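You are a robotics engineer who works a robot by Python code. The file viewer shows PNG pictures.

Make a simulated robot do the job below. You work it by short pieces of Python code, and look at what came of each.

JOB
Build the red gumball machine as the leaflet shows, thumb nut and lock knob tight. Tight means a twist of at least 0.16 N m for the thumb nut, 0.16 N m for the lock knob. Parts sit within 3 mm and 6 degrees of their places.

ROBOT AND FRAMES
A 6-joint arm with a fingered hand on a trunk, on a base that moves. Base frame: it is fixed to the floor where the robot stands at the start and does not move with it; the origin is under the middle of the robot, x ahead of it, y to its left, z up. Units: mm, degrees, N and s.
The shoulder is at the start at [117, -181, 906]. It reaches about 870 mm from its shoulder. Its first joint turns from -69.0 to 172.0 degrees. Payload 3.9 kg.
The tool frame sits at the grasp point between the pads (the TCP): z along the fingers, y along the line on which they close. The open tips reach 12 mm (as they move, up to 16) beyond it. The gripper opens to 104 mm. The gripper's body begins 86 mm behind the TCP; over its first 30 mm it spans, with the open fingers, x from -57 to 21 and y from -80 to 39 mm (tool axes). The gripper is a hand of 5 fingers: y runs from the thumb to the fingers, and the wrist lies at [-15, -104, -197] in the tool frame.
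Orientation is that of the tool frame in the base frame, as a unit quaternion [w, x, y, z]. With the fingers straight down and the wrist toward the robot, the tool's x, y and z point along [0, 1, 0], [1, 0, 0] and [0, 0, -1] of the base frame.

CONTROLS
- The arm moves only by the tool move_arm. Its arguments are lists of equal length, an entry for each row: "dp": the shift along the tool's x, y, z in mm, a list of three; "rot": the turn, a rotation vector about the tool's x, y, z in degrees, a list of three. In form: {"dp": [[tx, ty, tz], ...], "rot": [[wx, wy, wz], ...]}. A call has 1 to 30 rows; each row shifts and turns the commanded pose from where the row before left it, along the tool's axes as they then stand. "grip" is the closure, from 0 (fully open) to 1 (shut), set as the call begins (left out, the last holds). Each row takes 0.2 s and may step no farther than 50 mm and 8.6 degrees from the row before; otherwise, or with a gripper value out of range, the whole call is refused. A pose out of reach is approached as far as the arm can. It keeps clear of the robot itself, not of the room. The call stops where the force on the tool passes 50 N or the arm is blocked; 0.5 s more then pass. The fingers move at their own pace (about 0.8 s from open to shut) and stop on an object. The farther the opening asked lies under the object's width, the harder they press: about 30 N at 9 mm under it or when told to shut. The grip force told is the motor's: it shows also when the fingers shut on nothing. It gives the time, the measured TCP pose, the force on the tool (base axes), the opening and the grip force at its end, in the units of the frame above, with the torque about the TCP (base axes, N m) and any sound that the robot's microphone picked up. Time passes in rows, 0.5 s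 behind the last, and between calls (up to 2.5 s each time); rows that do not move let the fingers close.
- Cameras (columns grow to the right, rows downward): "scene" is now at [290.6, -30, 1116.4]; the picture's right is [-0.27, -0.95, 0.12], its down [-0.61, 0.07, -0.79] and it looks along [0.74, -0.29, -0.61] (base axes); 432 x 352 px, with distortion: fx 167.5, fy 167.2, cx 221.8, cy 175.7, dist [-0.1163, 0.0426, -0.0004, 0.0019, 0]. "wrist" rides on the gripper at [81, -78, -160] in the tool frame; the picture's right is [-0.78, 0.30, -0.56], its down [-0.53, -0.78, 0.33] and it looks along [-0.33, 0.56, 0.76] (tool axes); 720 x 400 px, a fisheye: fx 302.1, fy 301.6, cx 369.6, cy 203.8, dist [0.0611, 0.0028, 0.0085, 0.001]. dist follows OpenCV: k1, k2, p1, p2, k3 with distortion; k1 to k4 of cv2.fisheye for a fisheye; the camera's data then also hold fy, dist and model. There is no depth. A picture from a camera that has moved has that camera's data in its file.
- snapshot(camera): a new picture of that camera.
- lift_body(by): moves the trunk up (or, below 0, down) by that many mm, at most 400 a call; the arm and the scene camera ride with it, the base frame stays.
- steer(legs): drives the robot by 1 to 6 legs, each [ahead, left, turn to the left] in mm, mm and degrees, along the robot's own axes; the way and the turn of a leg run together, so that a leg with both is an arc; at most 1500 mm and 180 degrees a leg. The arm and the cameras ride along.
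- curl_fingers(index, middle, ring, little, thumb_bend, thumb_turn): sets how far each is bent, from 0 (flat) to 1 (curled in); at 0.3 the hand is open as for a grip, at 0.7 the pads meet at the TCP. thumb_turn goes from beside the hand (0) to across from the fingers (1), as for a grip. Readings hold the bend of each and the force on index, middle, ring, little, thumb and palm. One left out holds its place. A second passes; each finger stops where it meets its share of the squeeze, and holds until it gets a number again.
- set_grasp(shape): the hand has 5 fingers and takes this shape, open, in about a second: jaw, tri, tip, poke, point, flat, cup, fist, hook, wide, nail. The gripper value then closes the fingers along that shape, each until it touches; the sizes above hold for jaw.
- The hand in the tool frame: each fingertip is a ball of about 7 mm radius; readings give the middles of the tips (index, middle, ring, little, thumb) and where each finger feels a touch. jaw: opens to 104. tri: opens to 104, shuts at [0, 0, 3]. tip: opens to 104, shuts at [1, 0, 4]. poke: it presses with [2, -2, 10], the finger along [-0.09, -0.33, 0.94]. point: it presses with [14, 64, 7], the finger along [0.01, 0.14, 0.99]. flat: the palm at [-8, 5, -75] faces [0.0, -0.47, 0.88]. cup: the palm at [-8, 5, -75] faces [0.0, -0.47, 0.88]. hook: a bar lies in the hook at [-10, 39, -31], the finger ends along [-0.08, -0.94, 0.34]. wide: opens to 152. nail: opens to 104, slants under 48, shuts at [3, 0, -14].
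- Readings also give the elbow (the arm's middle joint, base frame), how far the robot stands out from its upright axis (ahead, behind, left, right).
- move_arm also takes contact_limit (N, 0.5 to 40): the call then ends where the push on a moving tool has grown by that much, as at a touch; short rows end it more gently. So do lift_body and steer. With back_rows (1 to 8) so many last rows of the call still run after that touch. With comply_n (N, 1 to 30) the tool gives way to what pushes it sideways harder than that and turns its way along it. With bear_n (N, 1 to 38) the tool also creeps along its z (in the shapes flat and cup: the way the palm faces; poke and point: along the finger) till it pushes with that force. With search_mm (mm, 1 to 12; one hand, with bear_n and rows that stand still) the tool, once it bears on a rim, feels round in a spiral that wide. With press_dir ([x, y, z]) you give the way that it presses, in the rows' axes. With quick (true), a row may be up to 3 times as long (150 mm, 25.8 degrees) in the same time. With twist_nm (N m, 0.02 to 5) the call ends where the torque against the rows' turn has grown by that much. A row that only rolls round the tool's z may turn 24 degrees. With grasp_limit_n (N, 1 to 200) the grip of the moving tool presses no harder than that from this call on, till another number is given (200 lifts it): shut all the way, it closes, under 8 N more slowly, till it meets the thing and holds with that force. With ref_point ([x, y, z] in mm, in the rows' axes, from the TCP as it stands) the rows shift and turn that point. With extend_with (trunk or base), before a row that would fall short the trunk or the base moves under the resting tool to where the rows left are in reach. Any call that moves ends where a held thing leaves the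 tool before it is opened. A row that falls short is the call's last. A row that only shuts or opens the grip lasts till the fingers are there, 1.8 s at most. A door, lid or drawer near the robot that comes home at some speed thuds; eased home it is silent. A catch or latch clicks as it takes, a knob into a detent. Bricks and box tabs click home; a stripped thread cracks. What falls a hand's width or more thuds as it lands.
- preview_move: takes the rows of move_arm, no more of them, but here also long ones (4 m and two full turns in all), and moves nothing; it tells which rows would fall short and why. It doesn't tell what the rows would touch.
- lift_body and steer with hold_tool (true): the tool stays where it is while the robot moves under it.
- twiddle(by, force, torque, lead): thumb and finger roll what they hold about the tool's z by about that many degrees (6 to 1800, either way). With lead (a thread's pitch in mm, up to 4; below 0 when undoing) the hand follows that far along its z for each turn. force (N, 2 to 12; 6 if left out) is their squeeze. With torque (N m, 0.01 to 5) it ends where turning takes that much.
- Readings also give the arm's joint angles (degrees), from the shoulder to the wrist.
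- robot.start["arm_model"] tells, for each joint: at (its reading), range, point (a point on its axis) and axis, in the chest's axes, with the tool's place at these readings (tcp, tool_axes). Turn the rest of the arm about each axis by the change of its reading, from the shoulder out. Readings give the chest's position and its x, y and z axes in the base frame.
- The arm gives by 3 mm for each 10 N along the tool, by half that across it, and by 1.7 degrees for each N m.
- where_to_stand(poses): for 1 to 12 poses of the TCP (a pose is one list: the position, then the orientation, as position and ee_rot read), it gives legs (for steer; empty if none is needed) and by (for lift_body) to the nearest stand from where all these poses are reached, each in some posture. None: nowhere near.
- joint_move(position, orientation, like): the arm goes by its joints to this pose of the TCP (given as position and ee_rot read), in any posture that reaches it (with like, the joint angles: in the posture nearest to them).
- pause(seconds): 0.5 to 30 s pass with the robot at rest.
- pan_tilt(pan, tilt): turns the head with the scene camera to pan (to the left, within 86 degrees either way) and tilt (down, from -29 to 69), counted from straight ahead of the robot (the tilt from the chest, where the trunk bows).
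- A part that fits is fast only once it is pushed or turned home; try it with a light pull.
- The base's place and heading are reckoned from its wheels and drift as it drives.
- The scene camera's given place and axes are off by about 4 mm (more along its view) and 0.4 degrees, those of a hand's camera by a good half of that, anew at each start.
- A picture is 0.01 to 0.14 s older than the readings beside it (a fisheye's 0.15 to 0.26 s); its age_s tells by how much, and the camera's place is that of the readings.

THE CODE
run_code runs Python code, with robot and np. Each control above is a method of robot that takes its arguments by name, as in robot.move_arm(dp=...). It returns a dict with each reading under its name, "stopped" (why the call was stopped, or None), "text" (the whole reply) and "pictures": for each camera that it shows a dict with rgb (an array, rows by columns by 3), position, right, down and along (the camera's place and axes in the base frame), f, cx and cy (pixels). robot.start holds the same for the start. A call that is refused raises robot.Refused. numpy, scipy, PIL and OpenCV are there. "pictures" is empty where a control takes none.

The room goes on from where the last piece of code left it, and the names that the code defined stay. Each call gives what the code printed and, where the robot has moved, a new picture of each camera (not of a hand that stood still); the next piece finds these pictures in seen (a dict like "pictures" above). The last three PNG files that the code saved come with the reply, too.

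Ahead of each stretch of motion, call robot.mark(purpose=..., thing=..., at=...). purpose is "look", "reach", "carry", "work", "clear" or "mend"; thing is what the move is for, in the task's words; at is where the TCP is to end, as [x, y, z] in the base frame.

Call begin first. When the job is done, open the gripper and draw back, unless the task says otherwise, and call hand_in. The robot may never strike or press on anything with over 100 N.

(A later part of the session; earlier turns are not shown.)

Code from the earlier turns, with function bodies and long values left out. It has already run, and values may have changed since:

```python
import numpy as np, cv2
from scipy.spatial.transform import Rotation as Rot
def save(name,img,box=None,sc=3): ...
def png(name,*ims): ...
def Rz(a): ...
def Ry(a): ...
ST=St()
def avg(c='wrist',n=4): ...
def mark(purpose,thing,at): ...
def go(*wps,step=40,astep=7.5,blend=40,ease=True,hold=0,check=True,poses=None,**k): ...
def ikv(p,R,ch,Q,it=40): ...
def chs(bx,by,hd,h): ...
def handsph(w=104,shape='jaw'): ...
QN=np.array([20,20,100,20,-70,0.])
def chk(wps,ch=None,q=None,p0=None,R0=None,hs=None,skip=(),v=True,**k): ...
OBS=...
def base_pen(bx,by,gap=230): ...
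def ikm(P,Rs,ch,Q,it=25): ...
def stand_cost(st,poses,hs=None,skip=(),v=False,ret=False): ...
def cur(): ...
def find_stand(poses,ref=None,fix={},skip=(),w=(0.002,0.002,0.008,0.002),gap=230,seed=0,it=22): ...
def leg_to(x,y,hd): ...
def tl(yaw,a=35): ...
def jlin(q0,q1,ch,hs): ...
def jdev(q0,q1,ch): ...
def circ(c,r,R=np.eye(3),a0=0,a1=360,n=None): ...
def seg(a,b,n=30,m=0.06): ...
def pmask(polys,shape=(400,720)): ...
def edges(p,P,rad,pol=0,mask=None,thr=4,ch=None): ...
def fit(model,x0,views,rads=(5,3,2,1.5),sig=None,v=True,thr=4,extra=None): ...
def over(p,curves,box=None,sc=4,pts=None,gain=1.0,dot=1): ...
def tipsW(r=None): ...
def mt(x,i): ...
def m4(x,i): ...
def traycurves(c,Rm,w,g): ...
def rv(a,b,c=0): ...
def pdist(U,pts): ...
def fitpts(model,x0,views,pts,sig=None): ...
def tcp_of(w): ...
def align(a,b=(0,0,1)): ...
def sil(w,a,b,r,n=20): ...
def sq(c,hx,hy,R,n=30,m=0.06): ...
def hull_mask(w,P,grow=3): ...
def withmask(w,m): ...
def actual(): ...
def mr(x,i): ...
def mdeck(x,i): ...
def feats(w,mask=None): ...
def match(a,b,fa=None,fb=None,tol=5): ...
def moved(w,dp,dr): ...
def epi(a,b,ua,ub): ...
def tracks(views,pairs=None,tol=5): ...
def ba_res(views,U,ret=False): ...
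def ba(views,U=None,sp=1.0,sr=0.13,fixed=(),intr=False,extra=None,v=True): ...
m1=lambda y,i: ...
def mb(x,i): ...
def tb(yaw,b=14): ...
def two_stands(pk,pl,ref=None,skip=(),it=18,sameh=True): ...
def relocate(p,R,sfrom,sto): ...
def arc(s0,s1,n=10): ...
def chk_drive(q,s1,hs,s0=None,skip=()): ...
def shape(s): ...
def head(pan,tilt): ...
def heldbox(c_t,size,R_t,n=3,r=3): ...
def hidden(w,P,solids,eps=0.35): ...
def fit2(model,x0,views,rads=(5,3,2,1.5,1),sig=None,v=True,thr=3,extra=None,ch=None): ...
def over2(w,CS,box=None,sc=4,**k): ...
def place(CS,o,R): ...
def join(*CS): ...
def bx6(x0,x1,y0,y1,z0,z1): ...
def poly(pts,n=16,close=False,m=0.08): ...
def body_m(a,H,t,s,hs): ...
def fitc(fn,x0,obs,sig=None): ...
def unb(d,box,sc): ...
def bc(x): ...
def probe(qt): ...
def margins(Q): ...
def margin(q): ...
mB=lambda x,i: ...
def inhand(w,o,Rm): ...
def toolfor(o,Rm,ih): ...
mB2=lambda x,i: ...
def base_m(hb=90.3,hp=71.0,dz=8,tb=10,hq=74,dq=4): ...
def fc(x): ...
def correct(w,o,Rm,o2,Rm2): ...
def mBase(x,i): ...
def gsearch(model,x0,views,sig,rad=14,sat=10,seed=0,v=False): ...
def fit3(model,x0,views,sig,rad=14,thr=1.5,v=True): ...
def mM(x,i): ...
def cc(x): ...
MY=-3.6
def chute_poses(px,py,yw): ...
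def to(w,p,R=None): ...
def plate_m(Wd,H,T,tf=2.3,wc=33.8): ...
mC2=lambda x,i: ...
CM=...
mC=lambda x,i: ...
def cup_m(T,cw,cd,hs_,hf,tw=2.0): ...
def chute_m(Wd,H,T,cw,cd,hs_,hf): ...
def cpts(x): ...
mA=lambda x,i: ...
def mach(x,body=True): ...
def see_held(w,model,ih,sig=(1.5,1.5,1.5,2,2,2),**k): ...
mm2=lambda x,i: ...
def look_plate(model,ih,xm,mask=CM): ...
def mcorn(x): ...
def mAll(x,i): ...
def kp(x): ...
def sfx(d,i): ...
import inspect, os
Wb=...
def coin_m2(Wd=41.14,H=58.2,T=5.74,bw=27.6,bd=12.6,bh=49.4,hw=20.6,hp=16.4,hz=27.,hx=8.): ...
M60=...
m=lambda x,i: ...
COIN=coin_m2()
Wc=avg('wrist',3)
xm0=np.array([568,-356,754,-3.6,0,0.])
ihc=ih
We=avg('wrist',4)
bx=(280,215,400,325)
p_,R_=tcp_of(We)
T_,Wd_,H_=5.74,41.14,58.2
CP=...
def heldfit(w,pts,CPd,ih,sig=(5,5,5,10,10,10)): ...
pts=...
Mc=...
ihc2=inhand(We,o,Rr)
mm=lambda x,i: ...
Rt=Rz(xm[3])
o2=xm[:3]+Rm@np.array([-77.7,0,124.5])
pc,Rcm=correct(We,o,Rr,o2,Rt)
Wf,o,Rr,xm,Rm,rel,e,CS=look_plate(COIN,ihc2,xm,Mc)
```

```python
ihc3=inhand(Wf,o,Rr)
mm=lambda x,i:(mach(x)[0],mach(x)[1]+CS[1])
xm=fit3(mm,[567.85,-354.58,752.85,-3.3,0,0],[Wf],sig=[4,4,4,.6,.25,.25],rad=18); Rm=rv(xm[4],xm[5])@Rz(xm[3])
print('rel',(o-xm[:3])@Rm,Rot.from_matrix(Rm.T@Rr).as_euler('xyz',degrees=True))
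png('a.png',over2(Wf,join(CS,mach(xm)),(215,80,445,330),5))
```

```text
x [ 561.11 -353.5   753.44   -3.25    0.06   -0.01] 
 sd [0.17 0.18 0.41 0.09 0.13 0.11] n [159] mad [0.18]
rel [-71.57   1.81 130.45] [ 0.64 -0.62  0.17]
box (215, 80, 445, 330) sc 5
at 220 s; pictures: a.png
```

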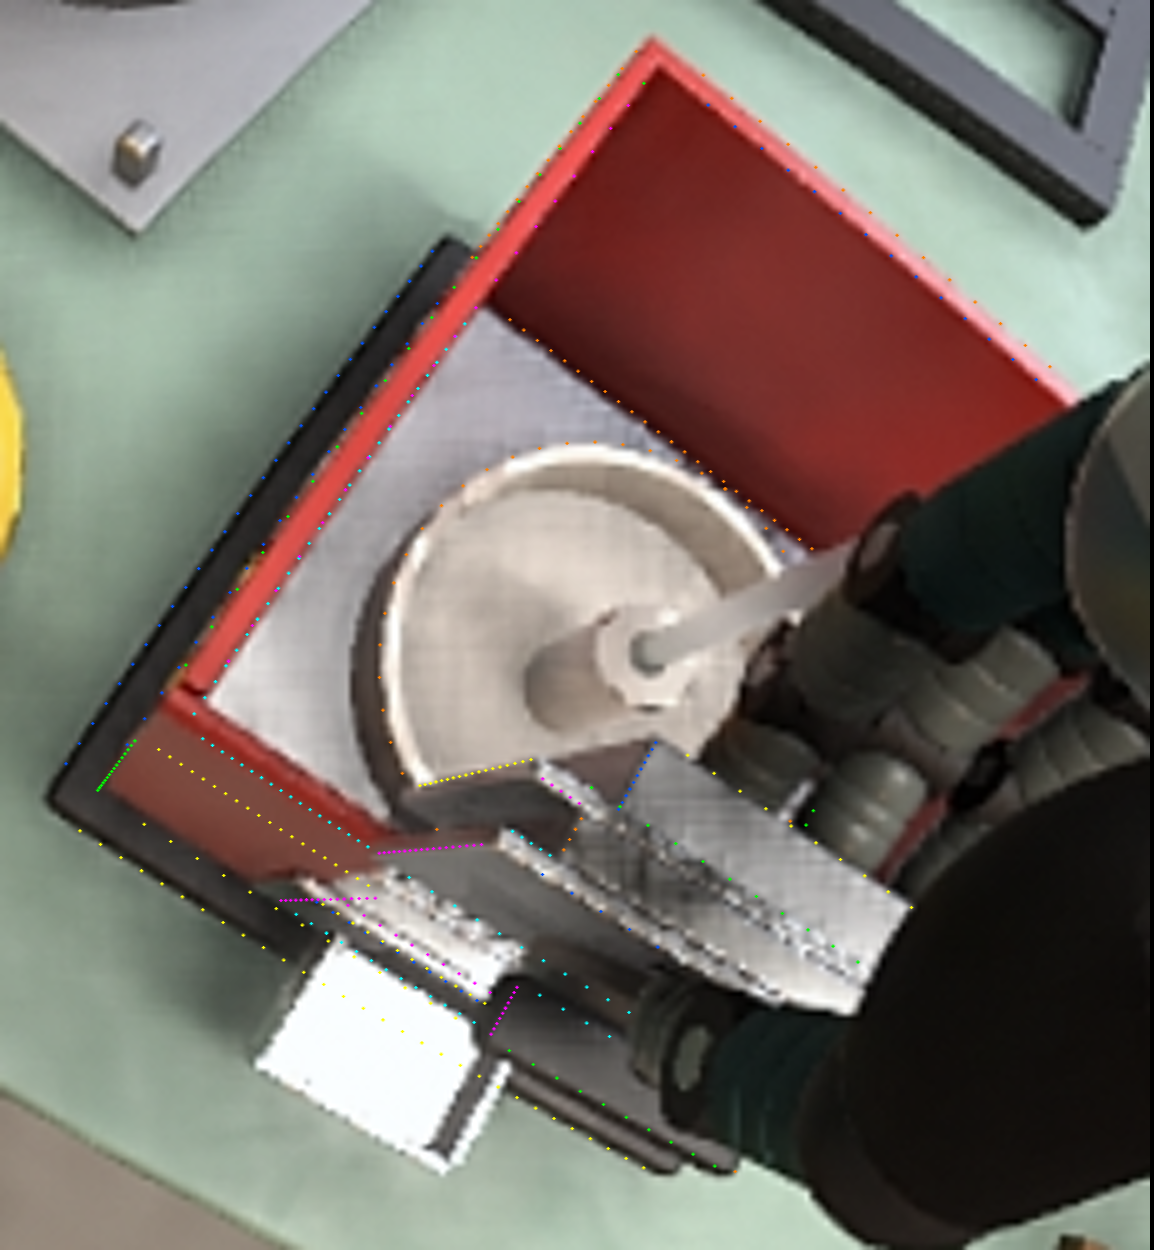

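```python
pts=unb({'TFL':(163,697),'TBL':(652,37),'bFL':(50,793),'bBL':(448,235),'BFL':(95,783),'bFR':(678,1168)},(215,80,445,330),5)
x4=fitc(mcorn,[567.85,-354.58,752.85,-3.3],[(Wf,pts)],sig=[10,10,10,1])
xm=fit2(mm,np.r_[x4,0,0],[Wf],rads=(2,1.5,1),sig=[3,3,4,.6,.3,.3],thr=1.5); Rm=rv(xm[4],xm[5])@Rz(xm[3])
print('rel',(o-xm[:3])@Rm,Rot.from_matrix(Rm.T@Rr).as_euler('xyz',degrees=True))
png('a.png',over2(Wf,join(CS,mach(xm)),(215,80,445,330),5))
```

```text
corners x [ 565.44 -354.41  746.9    -3.21] res 4.3
x [ 563.35 -353.57  748.89   -3.3     0.15    1.41] 
 sd [0.36 0.22 0.44 0.11 0.14 0.15] n [145] mad [0.18]
rel [-77.15   1.7  133.13] [ 0.62 -2.05  0.22]
box (215, 80, 445, 330) sc 5
at 220 s; pictures: a.png
```

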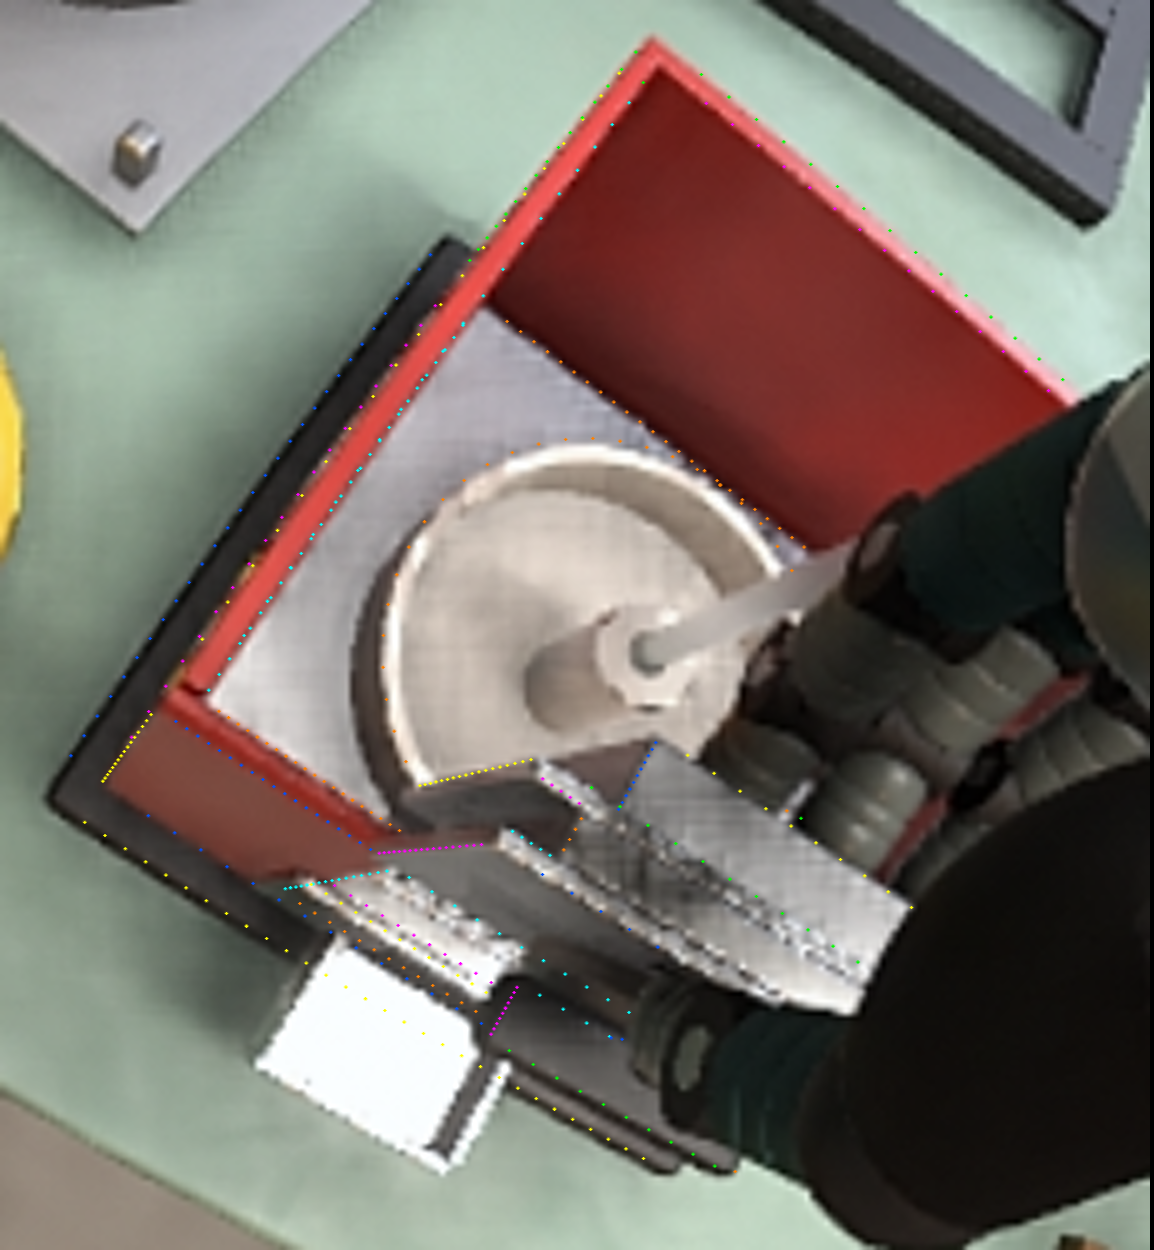

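```python
Wf2=avg('wrist',4); Wf2['mask']=Mc
print(np.abs(Wf2['rgb'].astype(float)-Wf['rgb']).mean(), Wf2['position']-Wf['position'])
Mh=np.maximum(Mc,hull_mask(We,np.concatenate(place(COIN,*[tcp_of(We)[0]+tcp_of(We)[1]@ihc2[0],tcp_of(We)[1]@ihc2[1]])[0]),4))
(Ve,Vf),U=ba([withmask(We,Mh),withmask(Wf2,Mh)],fixed=(0,),sp=3,sr=0.4)
m2=lambda x,i:mach(x)
x_=fit2(m2,[567.85,-354.58,752.85,-3.3,0,0],[Ve,Vf],rads=(3,2,1.5,1),sig=[3,3,4,.6,.3,.3],thr=1.5)
png('a.png',over2(Ve,mach(x_),(195,100,420,345),4),over2(Vf,mach(x_),(215,80,445,330),4))
```

```text
7.905554398148148 [0. 0. 0.]
tracks 115 of 128 rms 0.14
[[-0.   -0.   -0.    0.    0.    0.  ]
 [ 0.06  0.38  0.93 -0.24 -1.52 -0.24]] []
x [ 567.61 -354.58  752.45   -3.39    0.16    0.65] 
 sd [0.15 0.12 0.29 0.07 0.07 0.09] n [217, 110] mad [0.19, 0.22]
box (195, 100, 420, 345) sc 4
box (215, 80, 445, 330) sc 4
at 220 s; pictures: a.png
```

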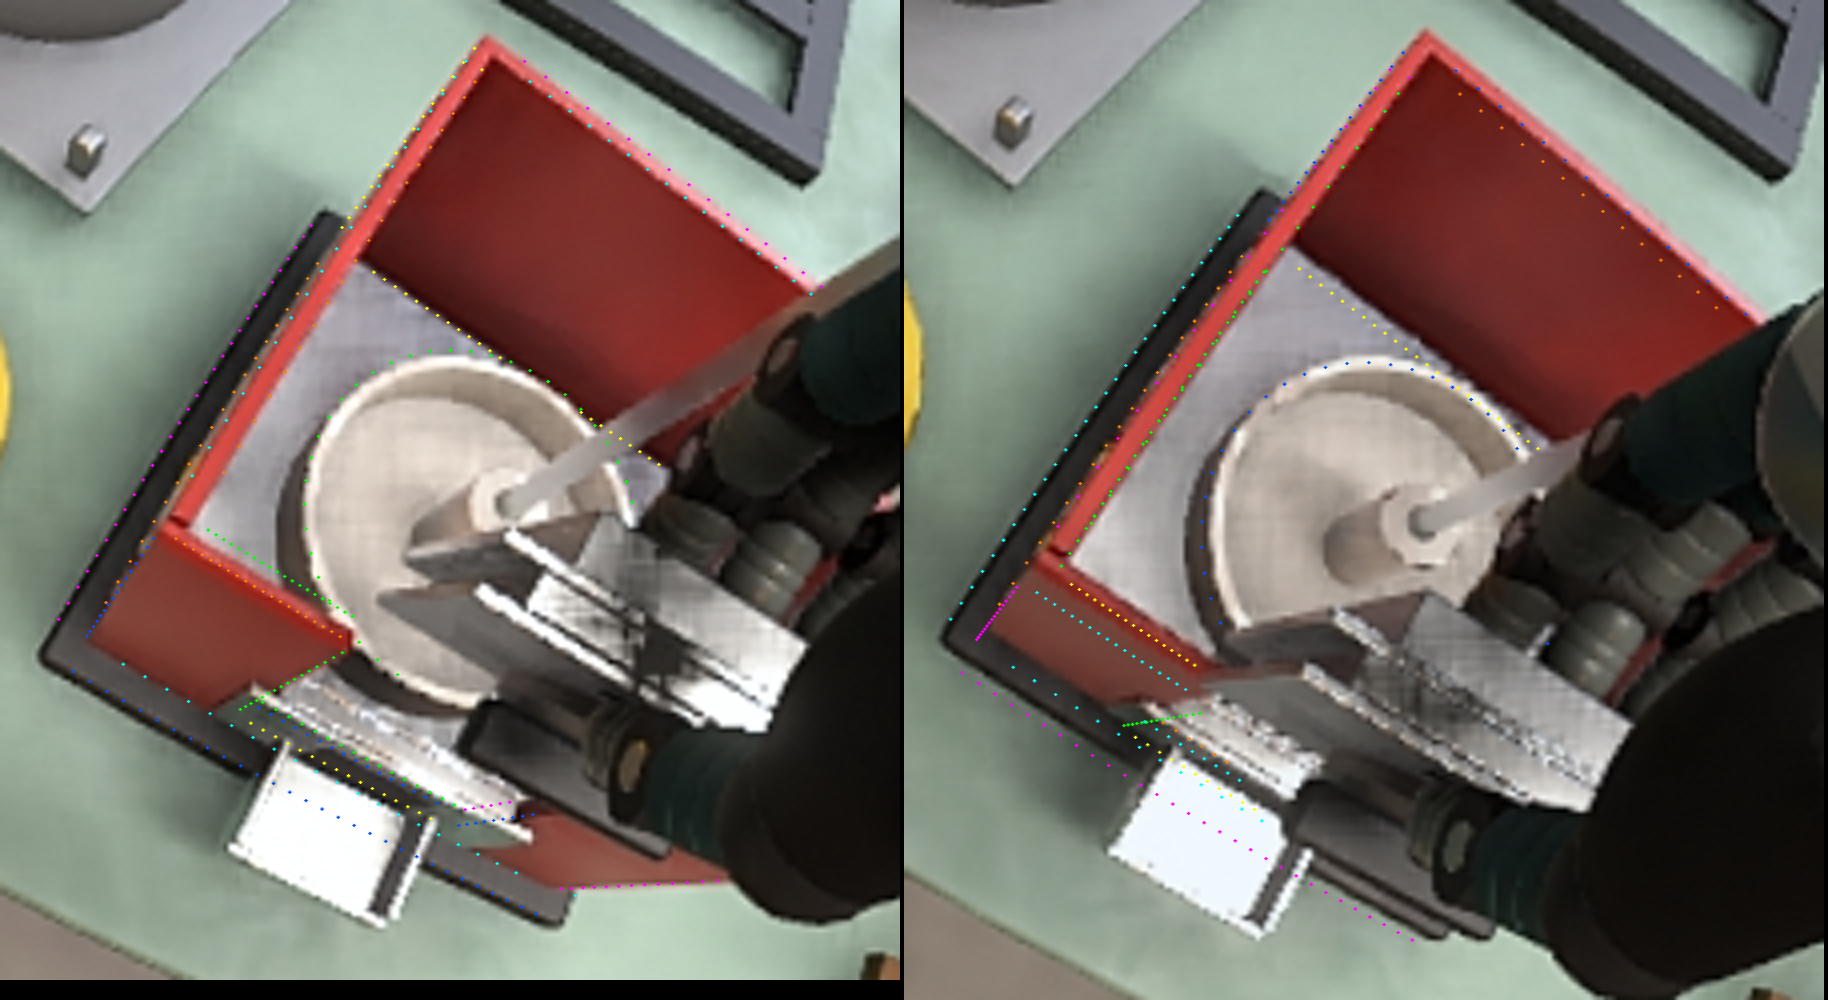

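```python
def look_plate(model,ih,xm,mask=CM,st=0.5):
    w=avg('wrist',3); w['mask']=mask
    o,Rr,CS=see_held(w,model,ih,sig=(.7,.7,.7,1,1,1),v=False)
    m=lambda x,i:(mach(x)[0],mach(x)[1]+CS[1])
    xm=fit3(m,xm,[w],sig=[2,2,2,.4,st,st],v=True); Rm=rv(xm[4],xm[5])@Rz(xm[3])
    rel=(o-xm[:3])@Rm; e=Rot.from_matrix(Rm.T@Rr).as_euler('xyz',degrees=True); print('rel',rel,e)
    return w,o,Rr,xm,Rm,rel,e,CS
o2=xm[:3]+Rm@np.array([-77.7,0,124])
pc,Rcm=correct(Wf,o,Rr,o2,Rm@Ry(-0.7))
mark('carry','coin plate',pc)
go((pc,Rcm),step=6,astep=2,hold=1,contact_limit=3)
Wg,o,Rr,xm,Rm,rel,e,CS=look_plate(COIN,ihc3,xm,Mc)
print(ST.r['width'],ST.r['touch'])
png('a.png',over2(Wg,join(CS,mach(xm)),(215,160,415,330),7))
```

```text
t 221.4 stop None | p [ 498.3 -345.9  921. ] err [0.37 0.37 0.42] rerr [-0.08 -0.25  0.18] | F [1.0, 0.5, -2.6] M [-0.01, -0.01, -0.01] | w 19.0 gf 20.1 [11.7, 3.8, 2.5, 0.0, 20.9, 0.0] | q [49.2, 40.3, 0.0, 72.3, 40.8, -97.6, -17.7]
   > touch: [[6.5, 13.7, 4.6], [-10.9, 12.2, 3.8], [-27.4, 11.1, 0.9], -, [0.0, -14.1, 3.5]]
   > joints allow a turn about the tool's z of: [120.0, -30.0]
held [ 490.88 -349.67  876.2 ] [-0.32  0.9  -2.46]
x [ 566.07 -354.99  755.64   -3.45    0.26    1.06] 
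 sd [0.31 0.15 0.48 0.09 0.1  0.14] n [166] mad [0.21]
rel [-77.63   1.19 119.12] [-0.54 -0.18  0.99]
19.0 [[6.5, 13.7, 4.6], [-10.9, 12.2, 3.8], [-27.4, 11.1, 0.9], None, [0.0, -14.1, 3.5]]
box (215, 160, 415, 330) sc 7
at 221 s; pictures: scene, wrist, a.png
```

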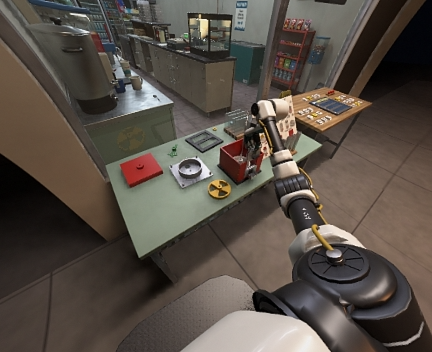

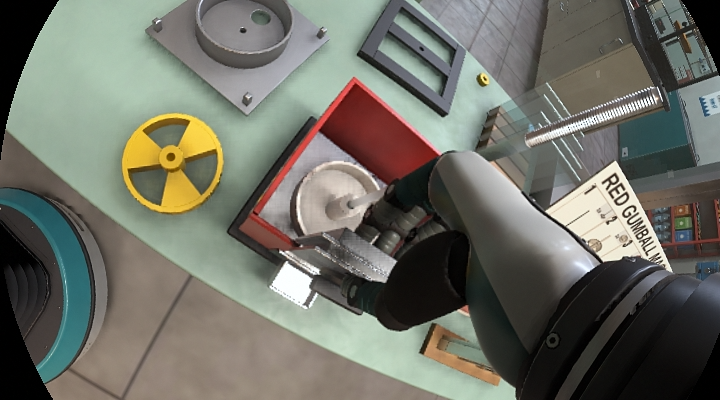

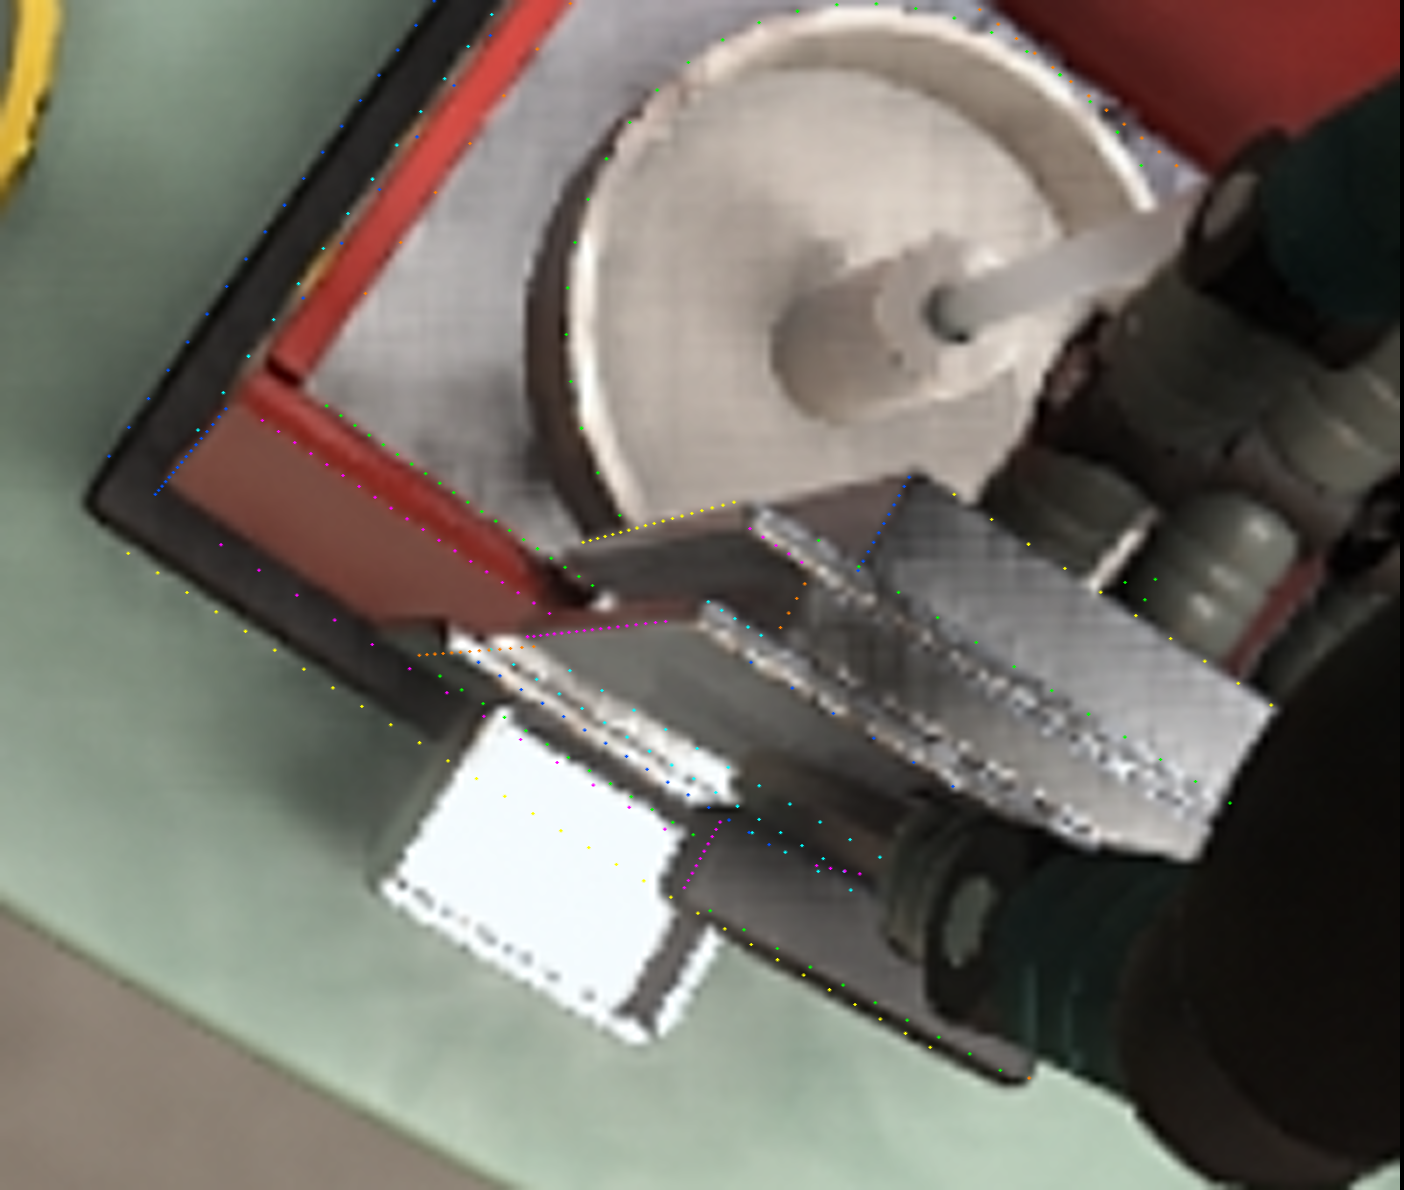

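```python
ihc4=inhand(Wg,o,Rr)
p1=ST.p+Rz(MY)@np.array([0,-0.5,-2]); p2=p1+[0,0,-14]
mark('carry','coin plate',p2+[0,0,-48])
Rk=ST.R.copy()
r=go((p1,Rz(-0.4)@Rk),(p2,Rz(-0.4)@Rk),step=3,blend=0,ease=False,contact_limit=3)
Wh,o,Rr,xm_,Rm_,rel,e,CS=look_plate(COIN,ihc4,xm-[0,0,3,0,0,0],Mc)
print(ST.r['width'],ST.r['touch'])
png('a.png',over2(Wh,join(CS,mach(xm_)),(215,160,415,330),7))
```

```text
t 223.6 stop None | p [ 497.8 -346.7  904.1] err [-0.1   0.07 -0.48] rerr [-0.06 -0.16  0.09] | F [1.2, -0.5, -3.0] M [0.01, -0.1, 0.0] | w 18.9 gf 20.0 [12.2, 3.7, 3.2, 0.0, 19.6, 0.0] | q [47.5, 40.2, 0.0, 71.8, 40.9, -95.4, -17.6]
   > touch: [[5.5, 12.2, 4.6], [-9.9, 11.0, 4.5], [-26.7, 9.7, 2.5], -, [0.0, -15.1, 2.7]]
   > joints allow a turn about the tool's z of: [120.0, -30.0]
held [ 489.79 -349.24  859.88] [ 2.04  0.36 -3.46]
x [ 565.97 -354.51  755.38   -3.44    0.26    0.72] 
 sd [0.21 0.14 0.35 0.09 0.1  0.09] n [147] mad [0.15]
rel [-77.69   1.07 103.51] [ 1.83 -0.38 -0.02]
18.9 [[5.5, 12.2, 4.6], [-9.9, 11.0, 4.5], [-26.7, 9.7, 2.5], None, [0.0, -15.1, 2.7]]
box (215, 160, 415, 330) sc 7
at 224 s; pictures: scene, wrist, a.png
```

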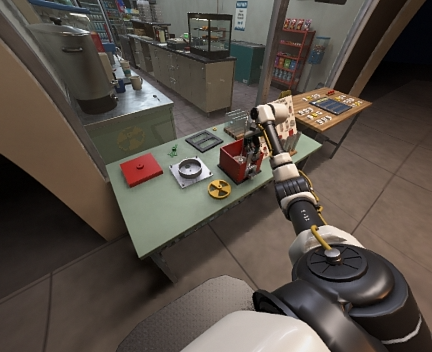

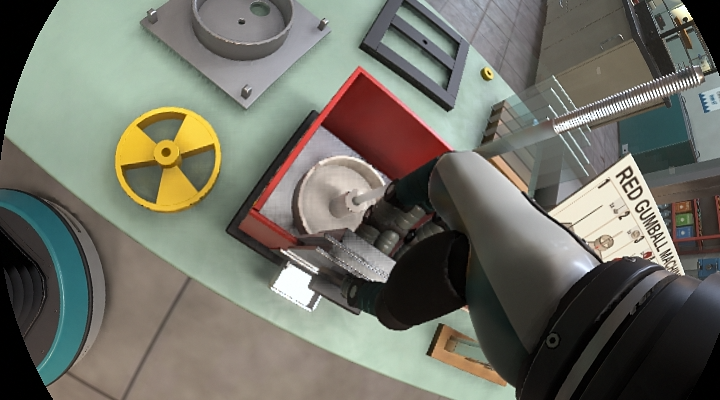

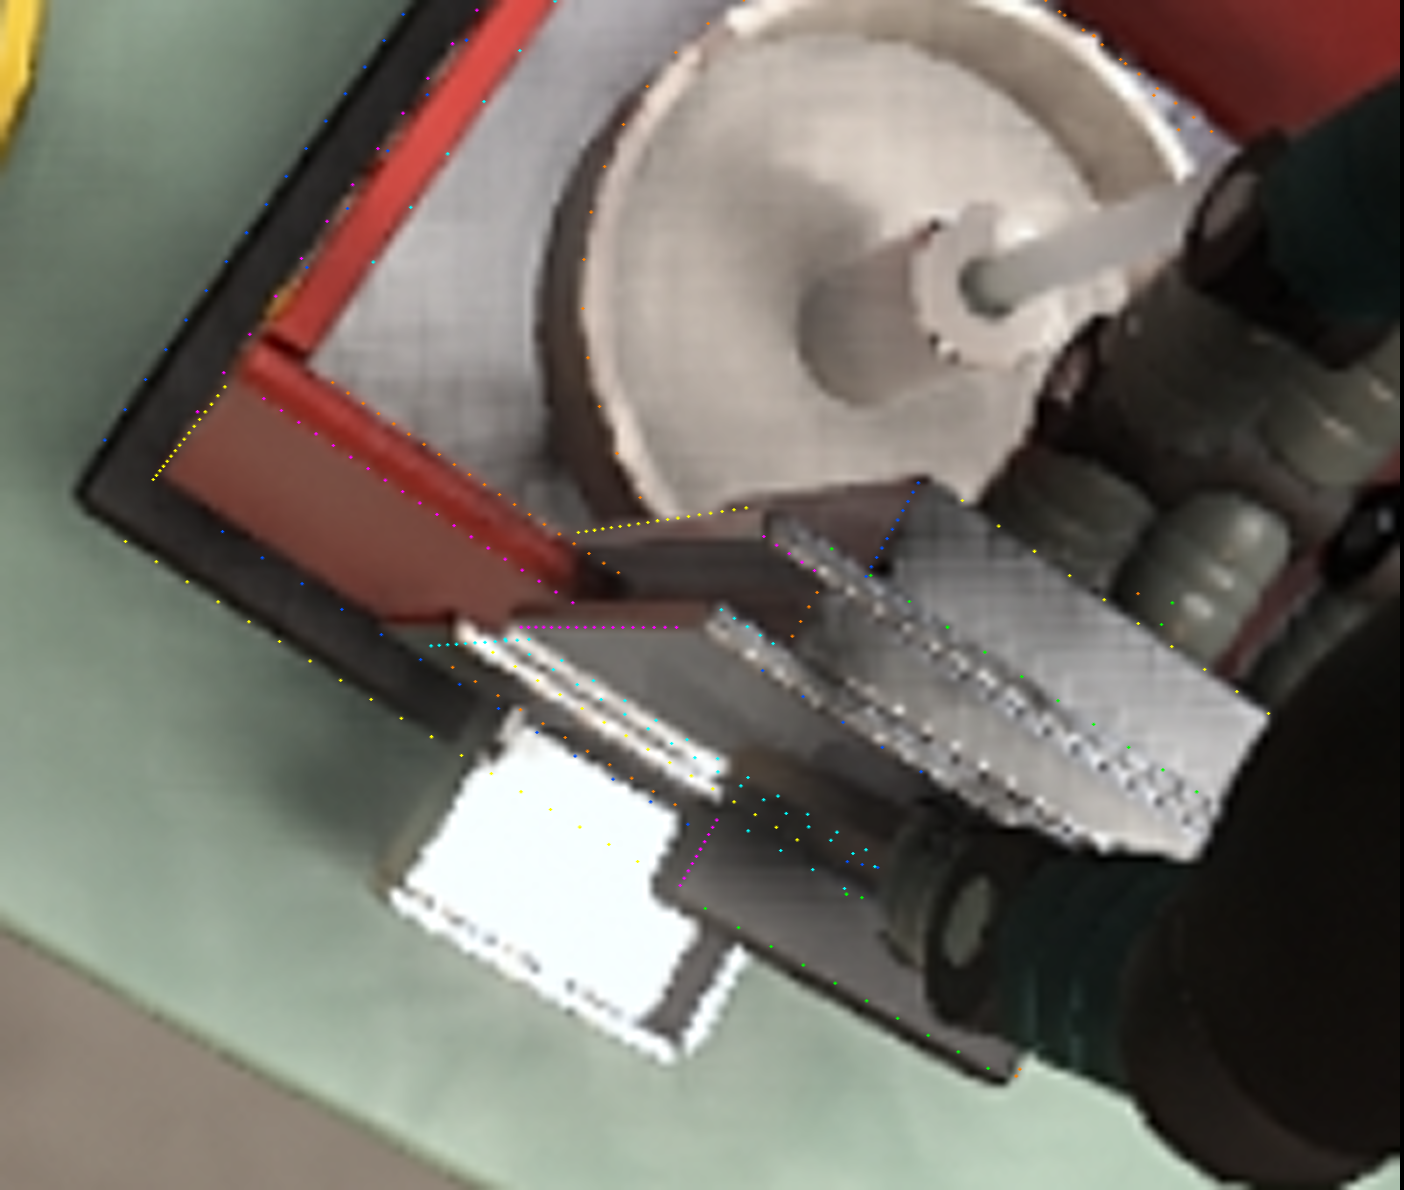

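```python
p0=ST.p.copy(); Rk=ST.R.copy()
r=go((p0+[0,0,-52],Rk),step=5,ease=False,contact_limit=5)
print('went',p0-ST.p)
Wi=avg('wrist',3); Wi['mask']=Mc
print(ST.r['width'],ST.r['touch'])
save('a.png',Wi,(200,160,415,330),6)
```

```text
t 226.4 stop stopped in row 11: the force on the tool changed by as much as was asked; the commanded pose now lies on the row's line, as far along as the tool got | p [ 498.  -346.2  862.4] err [0.1  0.57 9.82] rerr [-0.2  -0.16  0.27] | F [2.3, -0.4, -1.8] M [-0.04, -0.1, 0.0] | w 19.3 gf 20.1 [12.2, 3.7, 3.6, 0.0, 20.2, 0.0] | q [44.1, 39.0, 0.0, 69.6, 40.3, -90.2, -19.0]
   > touch: [[6.6, 12.4, 4.7], [-10.7, 10.5, 4.3], [-27.5, 10.7, 2.3], -, [0.1, -15.7, 3.2]]
   > joints allow a turn about the tool's z of: [120.0, -30.0]
   > stopped in row 11: the force on the tool changed by as much as was asked; the commanded pose now lies on the row's line, as far along as the tool got
went [-0.1  -0.57 42.18]
19.3 [[6.6, 12.4, 4.7], [-10.7, 10.5, 4.3], [-27.5, 10.7, 2.3], None, [0.1, -15.7, 3.2]]
at 226 s; pictures: scene, wrist, a.png
```

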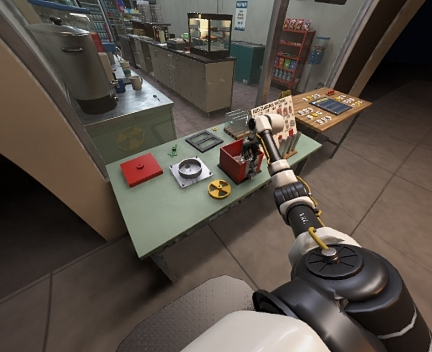

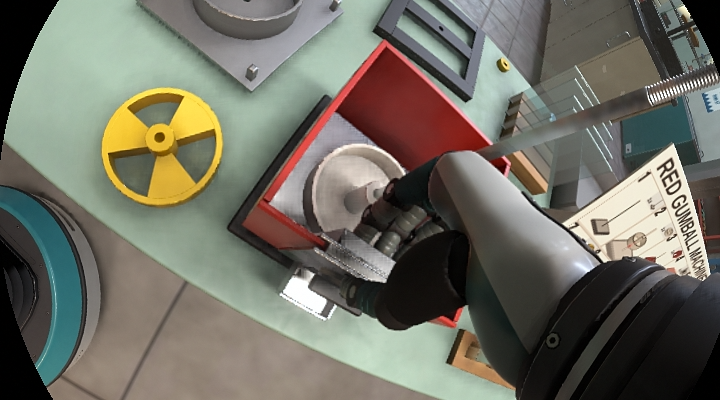

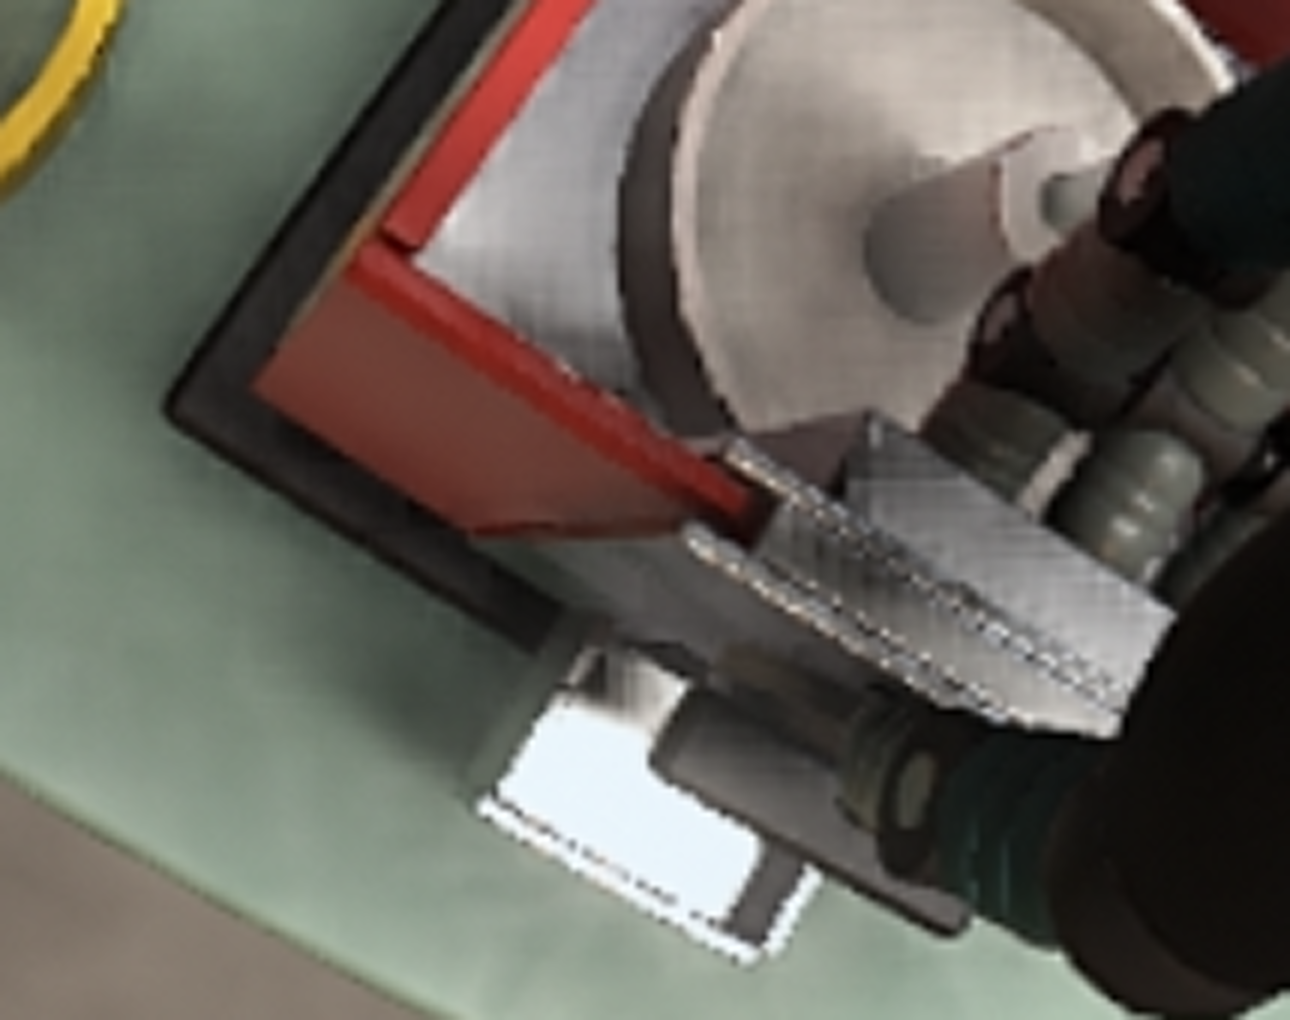

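```python
png('a.png',cv2.resize(We['rgb'][5:160,105:295],None,fx=6,fy=6,interpolation=cv2.INTER_CUBIC))
png('b.png',cv2.resize(Wb['rgb'][320:400,265:475],None,fx=6,fy=6,interpolation=cv2.INTER_CUBIC))
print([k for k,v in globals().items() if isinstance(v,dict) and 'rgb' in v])
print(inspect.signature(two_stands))
```

```text
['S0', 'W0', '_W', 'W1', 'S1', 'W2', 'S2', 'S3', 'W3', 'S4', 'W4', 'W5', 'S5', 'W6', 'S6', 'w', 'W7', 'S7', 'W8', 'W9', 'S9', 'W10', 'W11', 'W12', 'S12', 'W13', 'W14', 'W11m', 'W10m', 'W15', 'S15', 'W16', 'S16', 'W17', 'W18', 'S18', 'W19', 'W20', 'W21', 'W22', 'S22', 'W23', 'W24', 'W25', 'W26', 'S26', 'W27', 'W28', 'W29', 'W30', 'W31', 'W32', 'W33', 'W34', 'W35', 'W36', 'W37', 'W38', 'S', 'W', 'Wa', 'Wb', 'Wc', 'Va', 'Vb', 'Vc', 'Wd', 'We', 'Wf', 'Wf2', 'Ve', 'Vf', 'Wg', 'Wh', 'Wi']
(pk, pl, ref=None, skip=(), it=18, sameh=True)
at 226 s; pictures: a.png, b.png
```

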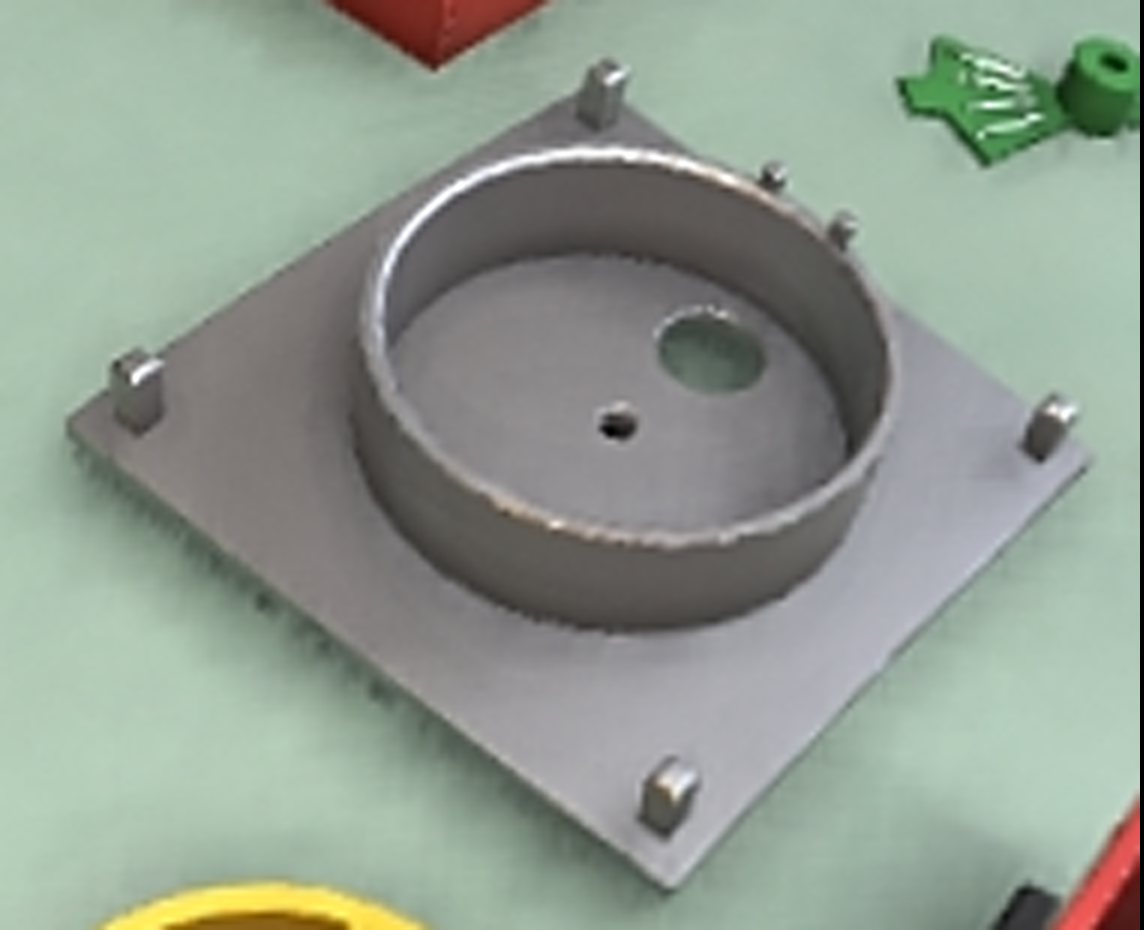

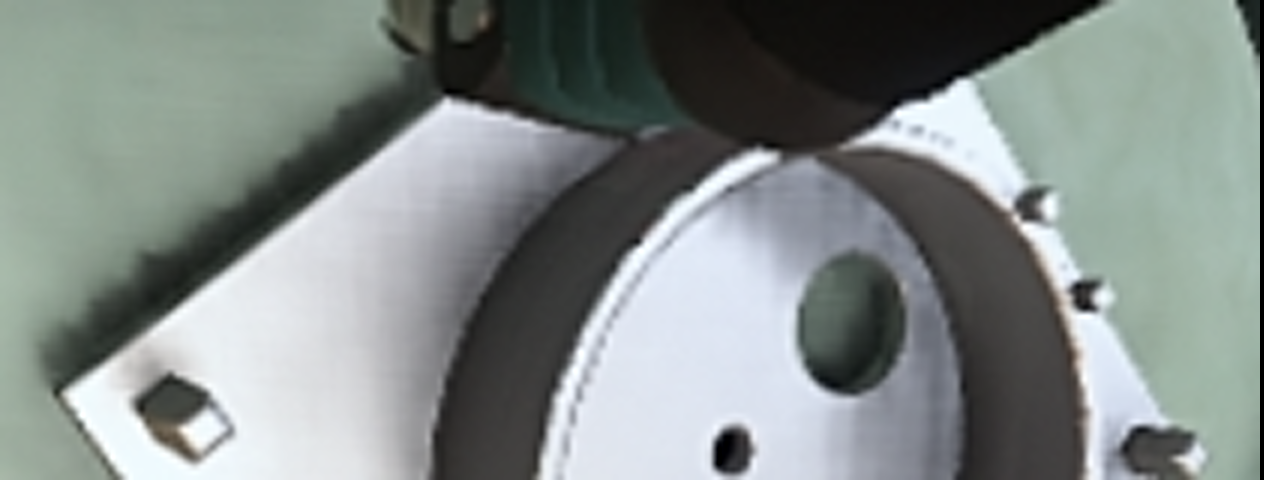

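```python
def deck_m(a=82,Ro=58,Ri=55,h=28,pp=72,ph=16,pw=3.5,t=3,bd=36,br=12,rh=4.65):
    """origin: middle of the plate's top; lugs and big hole toward +x"""
    C=sq([0,0,0],a,a,np.eye(3))+[circ([0,0,h],Ro,n=70),circ([0,0,h],Ri,n=70),circ([0,0,0],Ro,n=70),circ([0,0,0],Ri,n=70),circ([0,0,0],rh,n=16),circ([bd,0,0],br,n=24)]
    S=[bx6(-a,a,-a,a,-t,0),('t',np.zeros(3),np.eye(3),Ri,Ro,0,h)]
    for sx in(-1,1):
        for sy in(-1,1):
            S.append(bx6(sx*pp-pw,sx*pp+pw,sy*pp-pw,sy*pp+pw,0,ph))
            C+=sq([sx*pp,sy*pp,0],pw,pw,np.eye(3),4,.2)+[seg((sx*pp+i*pw,sy*pp+j*pw,0),(sx*pp+i*pw,sy*pp+j*pw,ph-2),5,.15) for i in(-1,1) for j in(-1,1)]
    return C,S
Mbig=np.maximum(Mh,M60)
VD,U=ba([withmask(We,Mh),withmask(Wf2,Mh),withmask(Wi,Mh),withmask(Wb,M60),withmask(Wc,M60)],fixed=(0,),sp=2.5,sr=0.6)
b_=(105,5,295,160)
pts=unb({'L':(66,423),'R':(1092,457),'B':(670,890),'c':(618,422),'big':(711,350),'pL':(138,415),'pB':(662,822),'pR':(1042,448),'pT':(598,118)},b_,6)
ptsb=unb({'L':(60,392),'c':(733,450),'big':(851,322),'pL':(168,402)},(265,320),6)
def dfn(x):
    a,pp,bd=x[4:7]; L={'L':(-a,a,0),'R':(a,-a,0),'B':(-a,-a,0),'c':(0,0,0),'big':(bd,0,0),'pL':(-pp,pp,0),'pB':(-pp,-pp,0),'pR':(pp,-pp,0),'pT':(pp,pp,0)}
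    return {k:x[:3]+Rz(x[3])@np.array(v) for k,v in L.items()}
xd=fitc(dfn,[713,-125,750,-6,85,72,36],[(VD[0],pts),(VD[3],ptsb)])
md=lambda x,i:place(deck_m(*x[4:]),x[:3],Rz(x[3]))
x0=np.r_[xd[:5],58,55,28,xd[5],16,3.5,3,xd[6],12,4.65]
xd=fit3(md,x0,VD,sig=[1,1,1,.3,1,2,2,2,.5,.1,.5,.1,.5,.5,.2])
png('a.png',over2(VD[0],md(xd,0),b_,6))
```

```text
tracks 273 of 328 rms 0.138
[[ 0.   -0.    0.    0.    0.    0.  ]
 [-5.08  1.31  0.72 -0.31 -1.62 -0.19]
 [ 0.1   1.35 -2.12 -0.19  0.06  0.06]
 [-2.08  1.31 -0.67 -0.16 -0.7  -0.2 ]
 [ 1.72 -1.15  0.13  0.05 -0.6  -0.08]] []
corners x [ 710.67 -127.35  752.71   -6.6    88.88   77.8    37.38] res 3.5
x [ 710.3  -126.59  751.47   -6.09   89.75   61.87   57.69   32.61   77.74   16.      3.97    3.02   35.81   13.31    4.04] 
 sd [0.12 0.07 0.17 0.06 0.09 0.1  0.12 0.18 0.11 0.12 0.08 0.12 0.3  0.2  0.26] n [334, 254, 123, 23, 30] mad [0.15, 0.23, 0.2, 0.21, 0.22]
box (105, 5, 295, 160) sc 6
at 226 s; pictures: a.png
```

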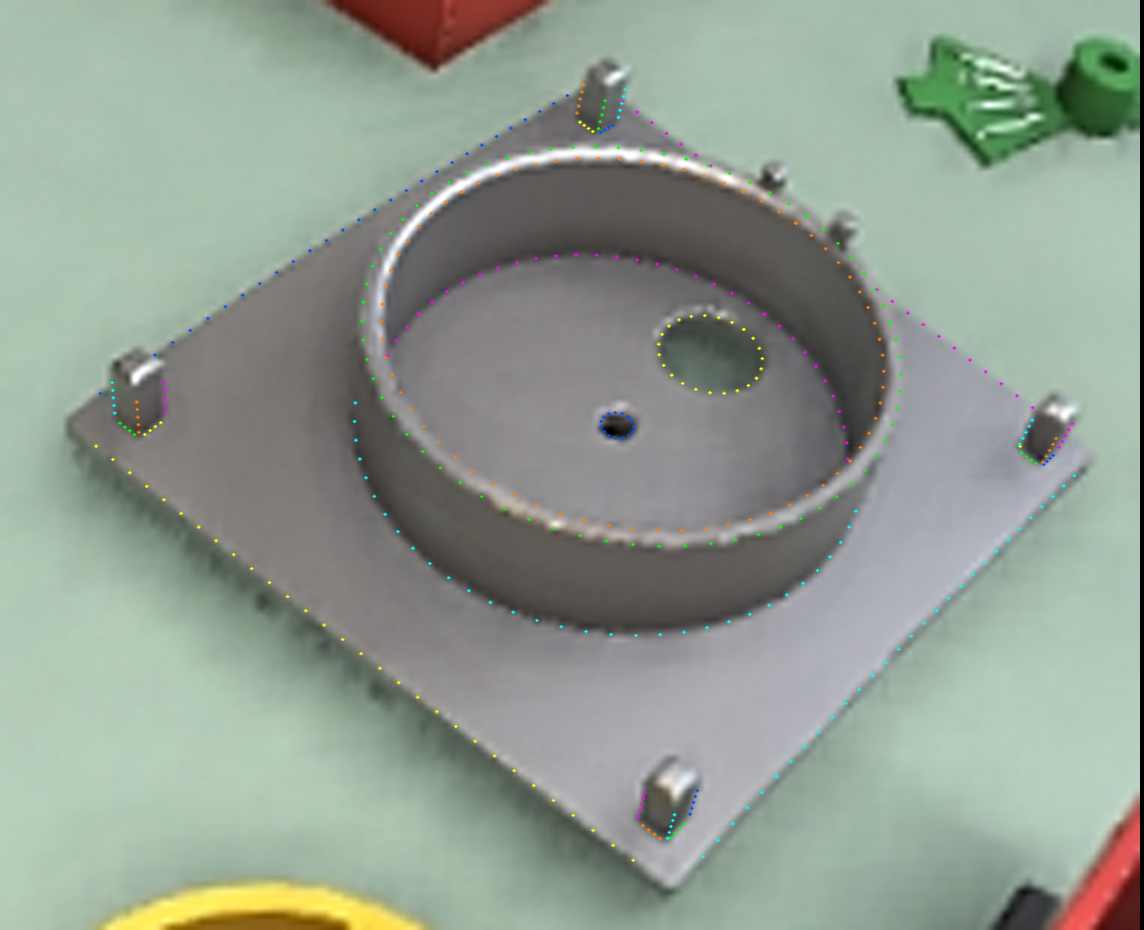

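```python
import time
DK=xd[4:].copy(); DECK=deck_m(*DK); dpos=xd[:3].copy(); dyaw=xd[3]; MC=np.array([567.,-354.5]); MY=-3.35
OBS.pop('coin',None)
def seeds(P,Rs,st):
    return None
def stand_cost2(st,poses,skip=(),v=False,ret=False):
    """follows the poses in order from the best of several seeds in branch A"""
    c=chs(*st); P=np.array([p for p,_ in poses],float); Rs=np.array([R for _,R in poses])
    best=None
    yw=np.degrees(np.arctan2(Rs[:,1,1]+Rs[:,1,2],Rs[:,0,1]+Rs[:,0,2]))-st[2]; yw=(yw+180)%360-180
    Q=np.tile(QN,(len(P),1)); Q[:,5]=-0.9*yw; Q[:,3]=np.clip(0.5*yw,-45,45)
    return ikv(P,Rs,c,Q,30)
t0=time.time()
for ps in(70,90,110):
    R1=tl(ps,30); pk=[(dpos+[0,0,20],R1),(dpos+[0,0,120],R1)]
    s1=find_stand(pk,skip=('deck',),it=14); print('pick',ps,s1,stand_cost(s1,pk,skip=('deck',)),time.time()-t0)
```

```text
stand [203.   9.  18. 323.] err 0.0 sv 50 margin 13 armcl 36
[[  29.   24.   56.   66.  -95.  -54.]
 [  25.   30.   78.   76. -102.  -36.]]
pick 70 [202.93   8.89  17.65 322.55] 0.7683921733895631 19.7736496925354
stand [172.  78.  40. 282.] err 0.0 sv 35 margin 16 armcl 38
[[ 12.  55.  52.  97. -99. -70.]
 [ -3.  73.  71. 120. -92. -60.]]
pick 90 [172.23  78.17  40.5  282.26] 2.012099175509388 33.749603509902954
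stand [194. -62.  56. 359.] err 0.0 sv 39 margin 21 armcl 48
[[  5.  48.  53.  92. -94. -77.]
 [-12.  67.  77. 116. -86. -65.]]
pick 110 [193.95 -61.57  55.61 359.13] 1.6094939979323866 50.678043603897095
at 226 s; pictures: none, as the robot has not moved
```

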